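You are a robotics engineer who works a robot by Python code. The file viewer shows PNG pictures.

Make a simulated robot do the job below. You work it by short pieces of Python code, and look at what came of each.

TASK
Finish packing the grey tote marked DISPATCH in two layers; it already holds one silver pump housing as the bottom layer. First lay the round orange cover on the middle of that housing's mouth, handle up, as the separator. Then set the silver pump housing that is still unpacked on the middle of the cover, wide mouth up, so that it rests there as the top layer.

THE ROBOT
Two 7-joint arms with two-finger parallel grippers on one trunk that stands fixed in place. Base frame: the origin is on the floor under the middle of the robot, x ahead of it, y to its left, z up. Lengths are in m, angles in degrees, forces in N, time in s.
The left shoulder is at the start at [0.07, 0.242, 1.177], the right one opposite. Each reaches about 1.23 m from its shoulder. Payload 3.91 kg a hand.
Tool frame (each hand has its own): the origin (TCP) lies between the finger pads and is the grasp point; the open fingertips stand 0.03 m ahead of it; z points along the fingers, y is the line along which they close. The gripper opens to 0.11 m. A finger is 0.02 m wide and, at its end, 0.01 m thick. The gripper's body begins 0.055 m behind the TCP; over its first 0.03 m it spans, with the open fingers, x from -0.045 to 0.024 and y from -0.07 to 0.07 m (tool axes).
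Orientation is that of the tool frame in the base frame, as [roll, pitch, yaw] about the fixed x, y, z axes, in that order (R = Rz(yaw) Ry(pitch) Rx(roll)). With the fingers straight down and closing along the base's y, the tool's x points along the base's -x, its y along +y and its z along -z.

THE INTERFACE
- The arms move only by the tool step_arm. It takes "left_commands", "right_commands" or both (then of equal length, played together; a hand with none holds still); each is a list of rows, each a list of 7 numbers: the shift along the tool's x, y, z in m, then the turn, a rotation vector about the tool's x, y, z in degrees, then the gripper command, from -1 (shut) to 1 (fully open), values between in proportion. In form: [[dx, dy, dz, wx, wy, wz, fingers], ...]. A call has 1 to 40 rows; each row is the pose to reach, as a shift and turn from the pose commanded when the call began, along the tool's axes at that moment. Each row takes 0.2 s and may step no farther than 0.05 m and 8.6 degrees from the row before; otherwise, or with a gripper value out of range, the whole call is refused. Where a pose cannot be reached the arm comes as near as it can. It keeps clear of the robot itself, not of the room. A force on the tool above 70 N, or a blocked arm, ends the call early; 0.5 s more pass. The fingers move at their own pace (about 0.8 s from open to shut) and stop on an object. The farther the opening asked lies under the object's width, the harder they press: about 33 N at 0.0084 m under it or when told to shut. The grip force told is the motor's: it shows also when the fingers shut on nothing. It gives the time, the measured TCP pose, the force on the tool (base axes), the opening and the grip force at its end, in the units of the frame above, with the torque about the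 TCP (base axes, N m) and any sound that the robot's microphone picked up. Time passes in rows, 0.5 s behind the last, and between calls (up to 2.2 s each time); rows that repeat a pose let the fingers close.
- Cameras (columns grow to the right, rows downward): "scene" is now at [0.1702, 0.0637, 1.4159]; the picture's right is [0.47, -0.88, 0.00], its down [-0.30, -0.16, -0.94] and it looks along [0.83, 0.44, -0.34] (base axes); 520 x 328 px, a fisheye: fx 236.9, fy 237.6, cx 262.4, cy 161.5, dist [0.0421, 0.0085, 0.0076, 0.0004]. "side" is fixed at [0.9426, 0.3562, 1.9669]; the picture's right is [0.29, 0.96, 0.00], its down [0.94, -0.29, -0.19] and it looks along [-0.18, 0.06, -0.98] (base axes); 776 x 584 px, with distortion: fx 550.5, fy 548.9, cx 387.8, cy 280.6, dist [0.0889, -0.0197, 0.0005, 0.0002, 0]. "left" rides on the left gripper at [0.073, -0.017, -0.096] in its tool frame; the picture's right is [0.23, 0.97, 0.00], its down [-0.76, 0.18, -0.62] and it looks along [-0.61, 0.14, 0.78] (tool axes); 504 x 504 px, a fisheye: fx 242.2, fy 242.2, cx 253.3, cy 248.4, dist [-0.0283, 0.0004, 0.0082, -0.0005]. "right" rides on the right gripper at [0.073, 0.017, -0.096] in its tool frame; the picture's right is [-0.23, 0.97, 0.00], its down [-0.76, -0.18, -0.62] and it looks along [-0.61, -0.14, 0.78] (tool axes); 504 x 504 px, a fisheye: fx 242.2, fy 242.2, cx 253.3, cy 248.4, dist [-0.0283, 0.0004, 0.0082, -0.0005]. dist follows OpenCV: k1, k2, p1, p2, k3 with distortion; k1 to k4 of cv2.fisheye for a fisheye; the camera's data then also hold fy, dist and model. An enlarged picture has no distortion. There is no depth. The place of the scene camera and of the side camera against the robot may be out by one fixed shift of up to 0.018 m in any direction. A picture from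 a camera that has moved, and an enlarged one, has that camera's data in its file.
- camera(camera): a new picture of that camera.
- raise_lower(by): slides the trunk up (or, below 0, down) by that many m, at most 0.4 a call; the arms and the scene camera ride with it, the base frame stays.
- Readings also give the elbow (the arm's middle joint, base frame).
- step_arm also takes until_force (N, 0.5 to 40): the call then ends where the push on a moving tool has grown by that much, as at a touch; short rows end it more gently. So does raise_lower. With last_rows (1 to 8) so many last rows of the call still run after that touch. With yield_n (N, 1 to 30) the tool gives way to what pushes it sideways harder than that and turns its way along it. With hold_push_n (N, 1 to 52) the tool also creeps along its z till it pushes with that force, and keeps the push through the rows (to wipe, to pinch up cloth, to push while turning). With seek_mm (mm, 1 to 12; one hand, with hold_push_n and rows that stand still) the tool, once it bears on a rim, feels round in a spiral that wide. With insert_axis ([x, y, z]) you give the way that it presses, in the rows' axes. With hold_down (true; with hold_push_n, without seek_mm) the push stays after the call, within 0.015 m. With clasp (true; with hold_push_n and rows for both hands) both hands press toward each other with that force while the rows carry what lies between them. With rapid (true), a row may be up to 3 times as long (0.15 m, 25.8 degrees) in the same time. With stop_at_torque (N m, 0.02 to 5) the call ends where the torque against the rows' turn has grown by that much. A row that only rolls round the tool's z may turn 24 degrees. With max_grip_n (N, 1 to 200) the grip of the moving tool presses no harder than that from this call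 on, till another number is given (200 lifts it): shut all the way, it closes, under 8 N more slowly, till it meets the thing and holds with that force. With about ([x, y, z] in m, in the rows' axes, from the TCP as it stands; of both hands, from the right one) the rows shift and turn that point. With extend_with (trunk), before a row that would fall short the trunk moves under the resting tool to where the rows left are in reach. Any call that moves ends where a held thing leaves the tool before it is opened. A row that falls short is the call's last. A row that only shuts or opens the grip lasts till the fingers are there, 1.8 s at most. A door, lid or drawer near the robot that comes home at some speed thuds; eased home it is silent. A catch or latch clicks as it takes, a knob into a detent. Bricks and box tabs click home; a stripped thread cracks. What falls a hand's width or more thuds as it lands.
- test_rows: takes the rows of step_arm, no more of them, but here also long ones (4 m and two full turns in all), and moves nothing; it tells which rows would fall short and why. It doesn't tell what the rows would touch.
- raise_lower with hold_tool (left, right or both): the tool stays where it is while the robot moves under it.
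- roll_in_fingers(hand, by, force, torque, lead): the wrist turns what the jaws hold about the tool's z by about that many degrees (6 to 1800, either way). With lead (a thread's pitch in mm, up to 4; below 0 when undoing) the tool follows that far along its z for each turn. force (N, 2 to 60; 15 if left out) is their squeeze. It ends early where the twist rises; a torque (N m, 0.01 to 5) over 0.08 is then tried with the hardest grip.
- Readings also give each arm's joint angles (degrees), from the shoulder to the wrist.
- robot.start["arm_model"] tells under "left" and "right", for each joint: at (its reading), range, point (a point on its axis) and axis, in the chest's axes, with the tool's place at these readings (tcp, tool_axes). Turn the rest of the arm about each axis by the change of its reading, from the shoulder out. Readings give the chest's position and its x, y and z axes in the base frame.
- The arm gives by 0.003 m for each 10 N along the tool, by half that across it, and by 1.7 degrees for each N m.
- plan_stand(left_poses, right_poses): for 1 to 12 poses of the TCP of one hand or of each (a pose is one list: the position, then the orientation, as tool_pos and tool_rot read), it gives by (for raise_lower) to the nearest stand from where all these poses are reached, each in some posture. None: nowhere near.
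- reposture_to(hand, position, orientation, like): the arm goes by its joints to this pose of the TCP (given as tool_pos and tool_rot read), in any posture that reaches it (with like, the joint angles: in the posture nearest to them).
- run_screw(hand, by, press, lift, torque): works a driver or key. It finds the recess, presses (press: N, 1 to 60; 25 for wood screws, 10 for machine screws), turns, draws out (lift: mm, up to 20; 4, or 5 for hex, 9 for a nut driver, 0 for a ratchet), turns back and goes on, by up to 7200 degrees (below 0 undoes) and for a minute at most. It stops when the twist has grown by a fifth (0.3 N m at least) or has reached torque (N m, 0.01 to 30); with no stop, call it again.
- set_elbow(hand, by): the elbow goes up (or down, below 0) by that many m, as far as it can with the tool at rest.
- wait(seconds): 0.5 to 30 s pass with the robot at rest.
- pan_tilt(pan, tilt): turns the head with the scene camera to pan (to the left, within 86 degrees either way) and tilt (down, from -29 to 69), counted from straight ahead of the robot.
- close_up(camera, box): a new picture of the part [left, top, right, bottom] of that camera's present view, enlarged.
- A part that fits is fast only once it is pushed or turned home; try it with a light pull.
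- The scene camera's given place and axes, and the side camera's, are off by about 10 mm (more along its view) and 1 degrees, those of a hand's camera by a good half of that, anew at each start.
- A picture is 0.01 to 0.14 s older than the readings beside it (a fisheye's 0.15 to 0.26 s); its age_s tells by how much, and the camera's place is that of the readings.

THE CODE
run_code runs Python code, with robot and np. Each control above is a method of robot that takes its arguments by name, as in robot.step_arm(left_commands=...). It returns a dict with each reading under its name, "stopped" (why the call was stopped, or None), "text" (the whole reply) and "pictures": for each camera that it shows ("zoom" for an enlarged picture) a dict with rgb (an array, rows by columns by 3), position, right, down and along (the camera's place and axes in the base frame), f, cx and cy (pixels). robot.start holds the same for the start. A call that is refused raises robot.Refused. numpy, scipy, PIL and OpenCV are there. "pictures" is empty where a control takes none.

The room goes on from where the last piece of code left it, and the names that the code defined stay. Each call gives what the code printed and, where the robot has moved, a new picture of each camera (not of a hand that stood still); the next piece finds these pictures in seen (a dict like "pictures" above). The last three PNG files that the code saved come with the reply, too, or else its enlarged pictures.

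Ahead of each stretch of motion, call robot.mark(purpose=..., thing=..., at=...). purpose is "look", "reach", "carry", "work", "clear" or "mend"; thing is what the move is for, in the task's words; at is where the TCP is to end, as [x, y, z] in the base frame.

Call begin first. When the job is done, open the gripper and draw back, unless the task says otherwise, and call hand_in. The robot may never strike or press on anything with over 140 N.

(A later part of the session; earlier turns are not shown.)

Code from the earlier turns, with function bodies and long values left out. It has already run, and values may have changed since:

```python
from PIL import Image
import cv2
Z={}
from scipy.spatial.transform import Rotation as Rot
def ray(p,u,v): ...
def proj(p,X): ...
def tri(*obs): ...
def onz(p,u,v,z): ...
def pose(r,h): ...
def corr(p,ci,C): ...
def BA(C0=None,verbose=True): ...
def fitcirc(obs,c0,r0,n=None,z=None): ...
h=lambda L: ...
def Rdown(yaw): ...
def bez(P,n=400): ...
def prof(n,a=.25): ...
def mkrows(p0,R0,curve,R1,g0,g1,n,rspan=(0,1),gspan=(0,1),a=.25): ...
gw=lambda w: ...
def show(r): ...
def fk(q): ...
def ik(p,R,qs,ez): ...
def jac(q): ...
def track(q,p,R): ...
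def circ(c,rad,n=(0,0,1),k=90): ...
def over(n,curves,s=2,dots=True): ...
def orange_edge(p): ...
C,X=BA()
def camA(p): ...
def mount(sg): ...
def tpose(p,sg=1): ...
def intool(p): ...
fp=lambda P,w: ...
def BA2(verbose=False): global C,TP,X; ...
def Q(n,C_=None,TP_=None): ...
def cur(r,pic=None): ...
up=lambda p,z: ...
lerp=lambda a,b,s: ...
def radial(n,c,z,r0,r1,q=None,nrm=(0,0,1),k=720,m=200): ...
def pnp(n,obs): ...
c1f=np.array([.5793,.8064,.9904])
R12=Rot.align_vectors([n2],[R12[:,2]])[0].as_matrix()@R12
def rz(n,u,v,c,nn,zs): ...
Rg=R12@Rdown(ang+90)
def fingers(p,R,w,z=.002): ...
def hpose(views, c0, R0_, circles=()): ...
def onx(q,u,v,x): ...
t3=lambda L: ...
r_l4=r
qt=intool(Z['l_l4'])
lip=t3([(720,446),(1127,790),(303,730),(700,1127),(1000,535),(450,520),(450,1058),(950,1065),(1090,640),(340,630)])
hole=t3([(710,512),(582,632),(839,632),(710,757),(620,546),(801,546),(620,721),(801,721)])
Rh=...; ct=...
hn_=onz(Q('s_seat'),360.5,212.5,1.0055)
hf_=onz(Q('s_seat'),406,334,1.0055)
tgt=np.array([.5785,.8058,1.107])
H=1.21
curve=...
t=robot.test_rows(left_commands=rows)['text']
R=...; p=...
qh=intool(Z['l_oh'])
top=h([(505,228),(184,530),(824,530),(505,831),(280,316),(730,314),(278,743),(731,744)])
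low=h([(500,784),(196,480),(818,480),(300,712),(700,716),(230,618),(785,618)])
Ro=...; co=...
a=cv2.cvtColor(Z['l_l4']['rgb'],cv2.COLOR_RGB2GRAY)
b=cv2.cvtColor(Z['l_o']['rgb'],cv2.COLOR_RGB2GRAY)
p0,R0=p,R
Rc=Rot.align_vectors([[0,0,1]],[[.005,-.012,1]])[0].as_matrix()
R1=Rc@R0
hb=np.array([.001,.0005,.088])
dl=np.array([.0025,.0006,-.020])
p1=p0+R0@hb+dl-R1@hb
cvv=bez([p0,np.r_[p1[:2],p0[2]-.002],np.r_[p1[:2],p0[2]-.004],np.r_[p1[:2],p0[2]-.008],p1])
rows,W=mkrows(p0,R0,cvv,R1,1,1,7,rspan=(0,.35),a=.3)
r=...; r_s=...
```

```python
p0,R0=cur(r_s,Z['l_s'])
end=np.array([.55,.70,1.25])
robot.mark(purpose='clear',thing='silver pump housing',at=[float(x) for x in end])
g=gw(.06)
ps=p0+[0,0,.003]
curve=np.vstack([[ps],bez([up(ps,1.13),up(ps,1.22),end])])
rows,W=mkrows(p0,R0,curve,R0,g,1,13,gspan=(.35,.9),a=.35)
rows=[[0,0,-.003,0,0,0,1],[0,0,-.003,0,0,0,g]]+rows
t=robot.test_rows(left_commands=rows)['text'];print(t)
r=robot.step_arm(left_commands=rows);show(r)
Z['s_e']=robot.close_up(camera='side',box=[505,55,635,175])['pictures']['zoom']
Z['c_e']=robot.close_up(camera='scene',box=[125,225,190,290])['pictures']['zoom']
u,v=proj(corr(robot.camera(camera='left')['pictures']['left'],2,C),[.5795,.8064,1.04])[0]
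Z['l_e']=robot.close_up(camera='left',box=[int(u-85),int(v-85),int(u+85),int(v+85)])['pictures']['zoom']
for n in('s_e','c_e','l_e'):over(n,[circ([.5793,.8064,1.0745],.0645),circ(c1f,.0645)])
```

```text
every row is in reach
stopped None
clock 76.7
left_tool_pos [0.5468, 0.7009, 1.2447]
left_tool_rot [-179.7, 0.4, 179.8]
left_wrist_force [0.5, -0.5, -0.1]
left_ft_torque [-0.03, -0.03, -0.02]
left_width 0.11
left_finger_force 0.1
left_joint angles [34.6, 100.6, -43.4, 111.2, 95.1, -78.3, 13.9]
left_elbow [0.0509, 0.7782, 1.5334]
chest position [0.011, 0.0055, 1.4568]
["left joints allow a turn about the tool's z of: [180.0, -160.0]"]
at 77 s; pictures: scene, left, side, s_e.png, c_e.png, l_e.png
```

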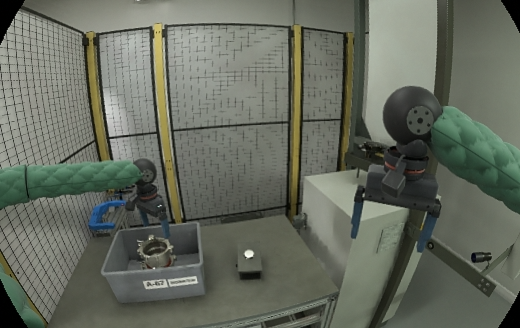

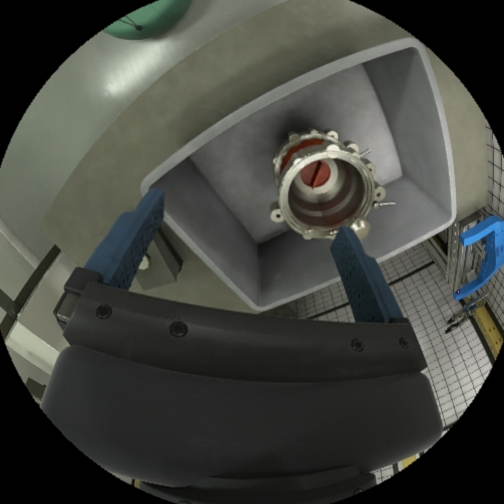

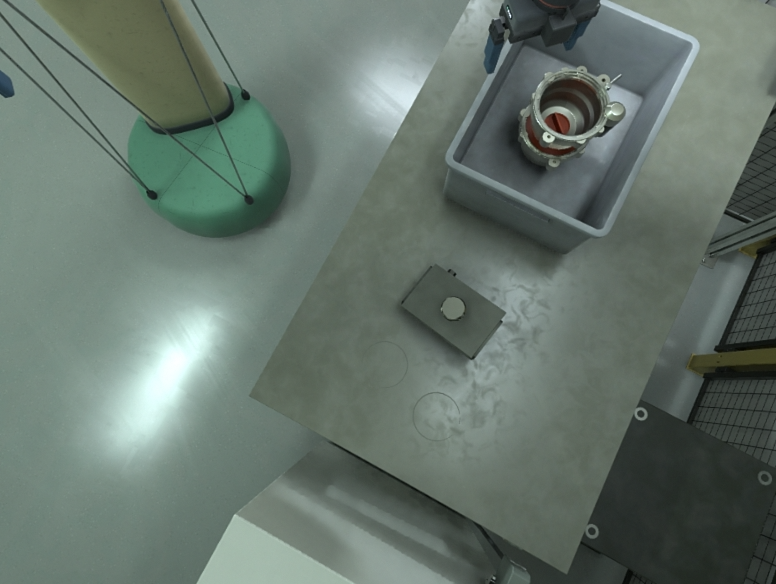

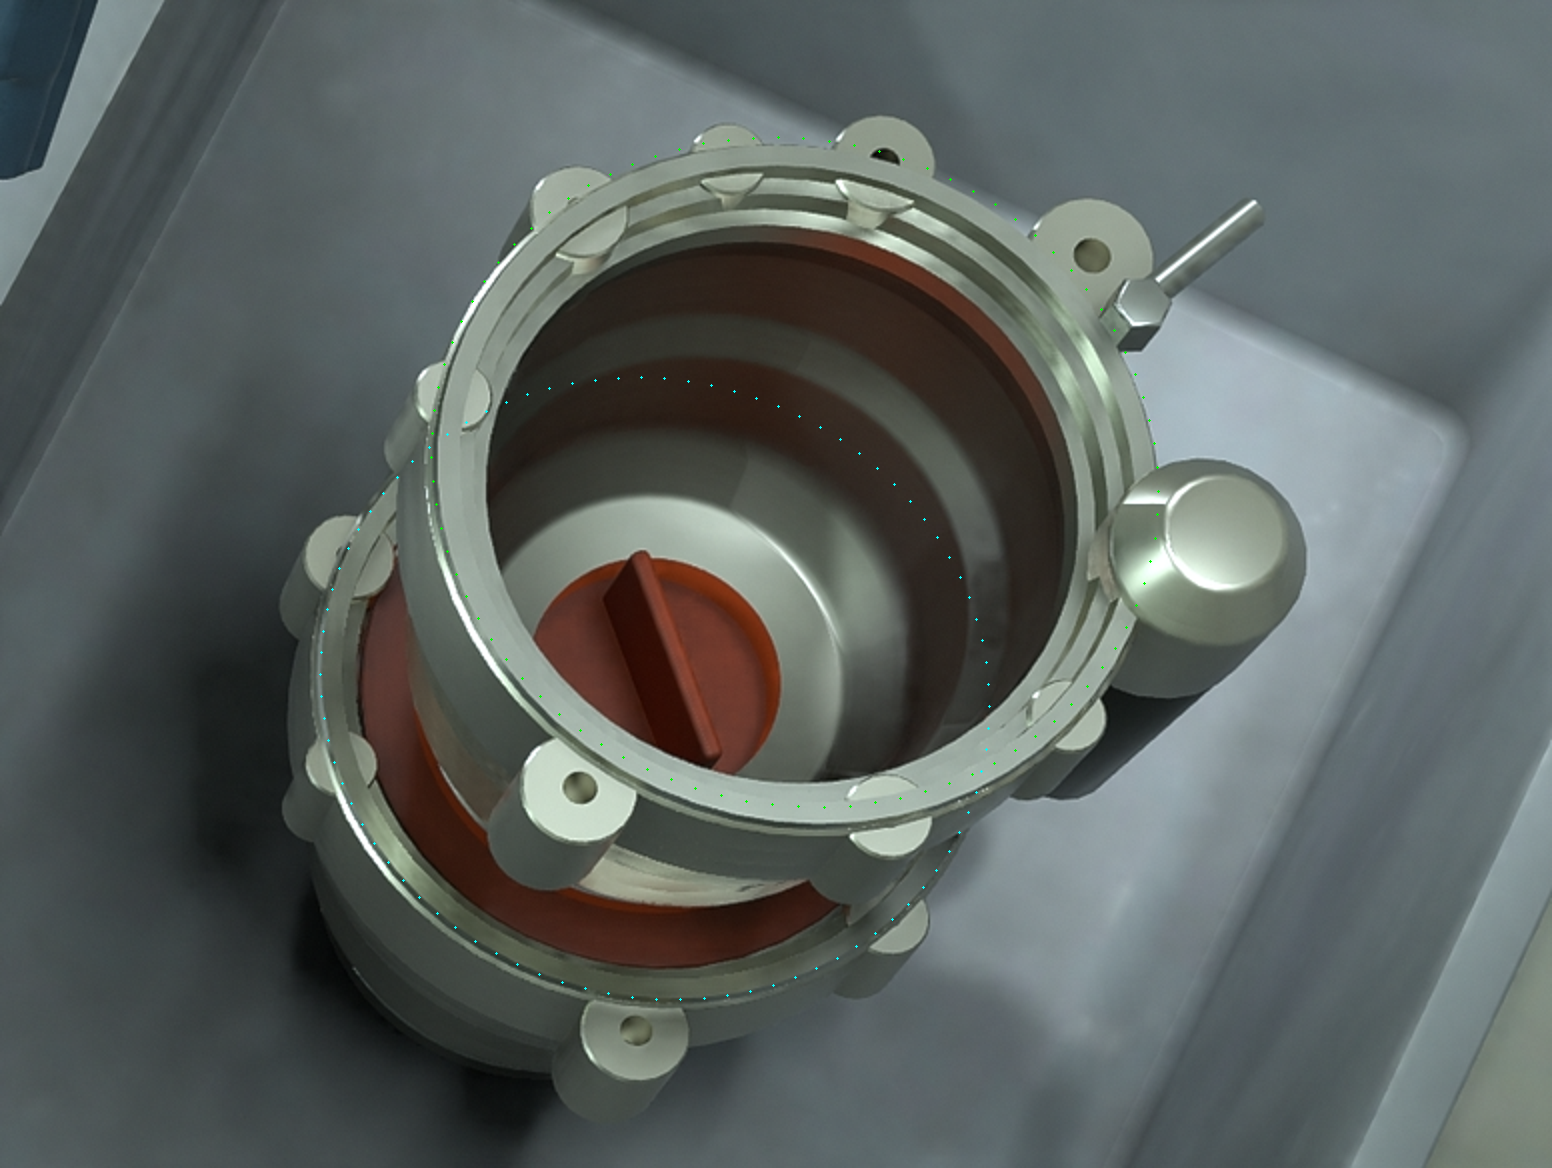

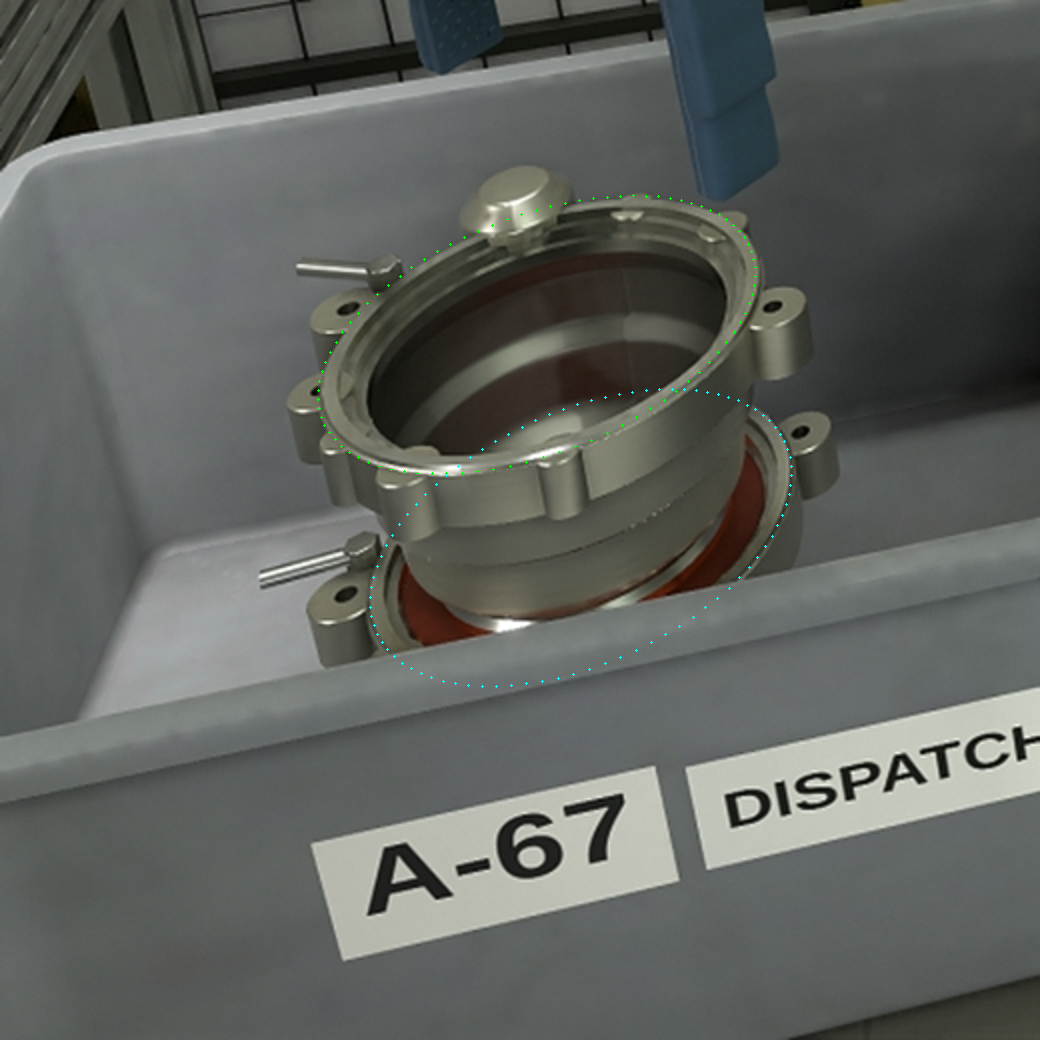

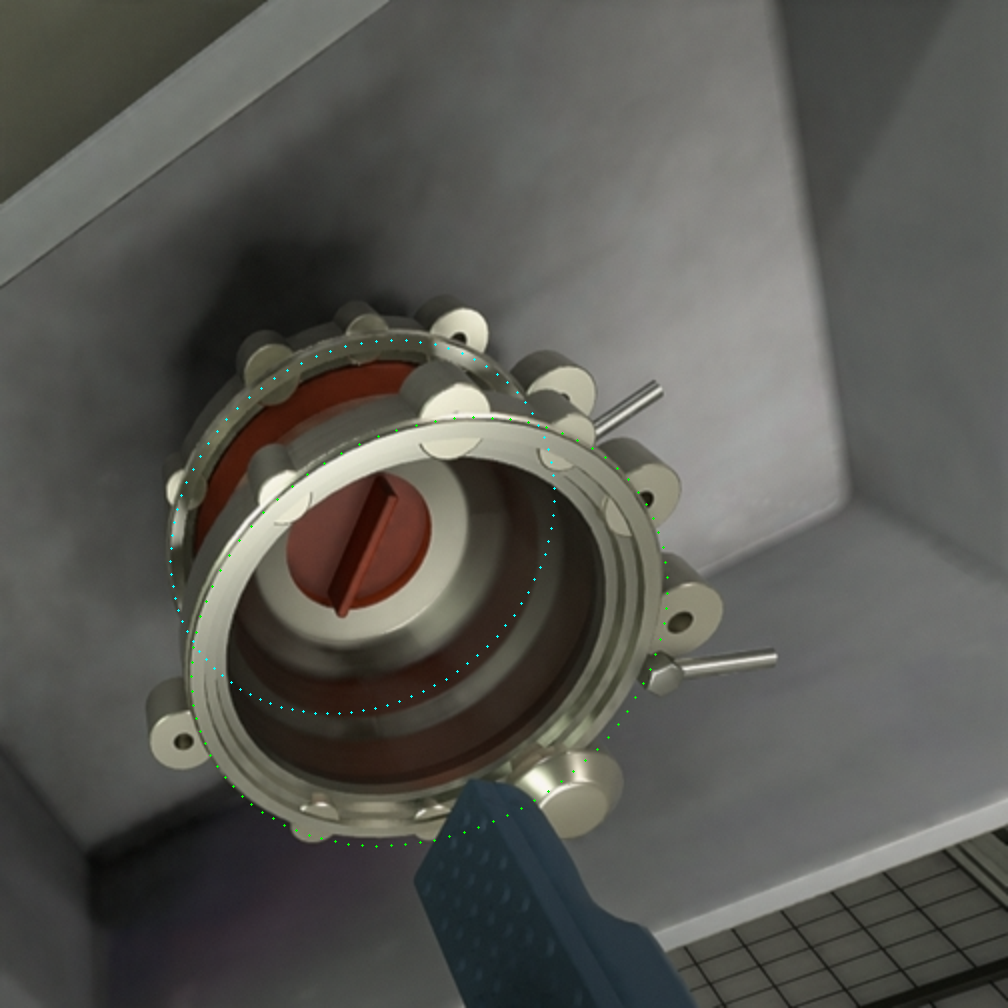

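```python
ce,Re=hpose([(Q('s_e'),{'A':(289.5,393.5),'B':(546,127.5),'C':(442,80),'cap':(612.5,264.5),'hex':(571,151)}),(Q('c_e'),{'A':(386,153),'B':(174,154.5),'cap':(257,91.5),'hex':(192.5,132)})],[.58,.806,1.073],R@Rh)
print(ce.round(4),'offset mm',((ce-c1f)*1000).round(1),'tilt',np.degrees(np.arccos(Re[2,2])).round(1))
```

```text
rms 0.42
[0.5812 0.8067 1.0727] offset mm [ 1.9  0.3 82.3] tilt 1.2
at 77 s; pictures: none, as the robot has not moved
```

Request:
hand_in()

```text
Handed in.
```

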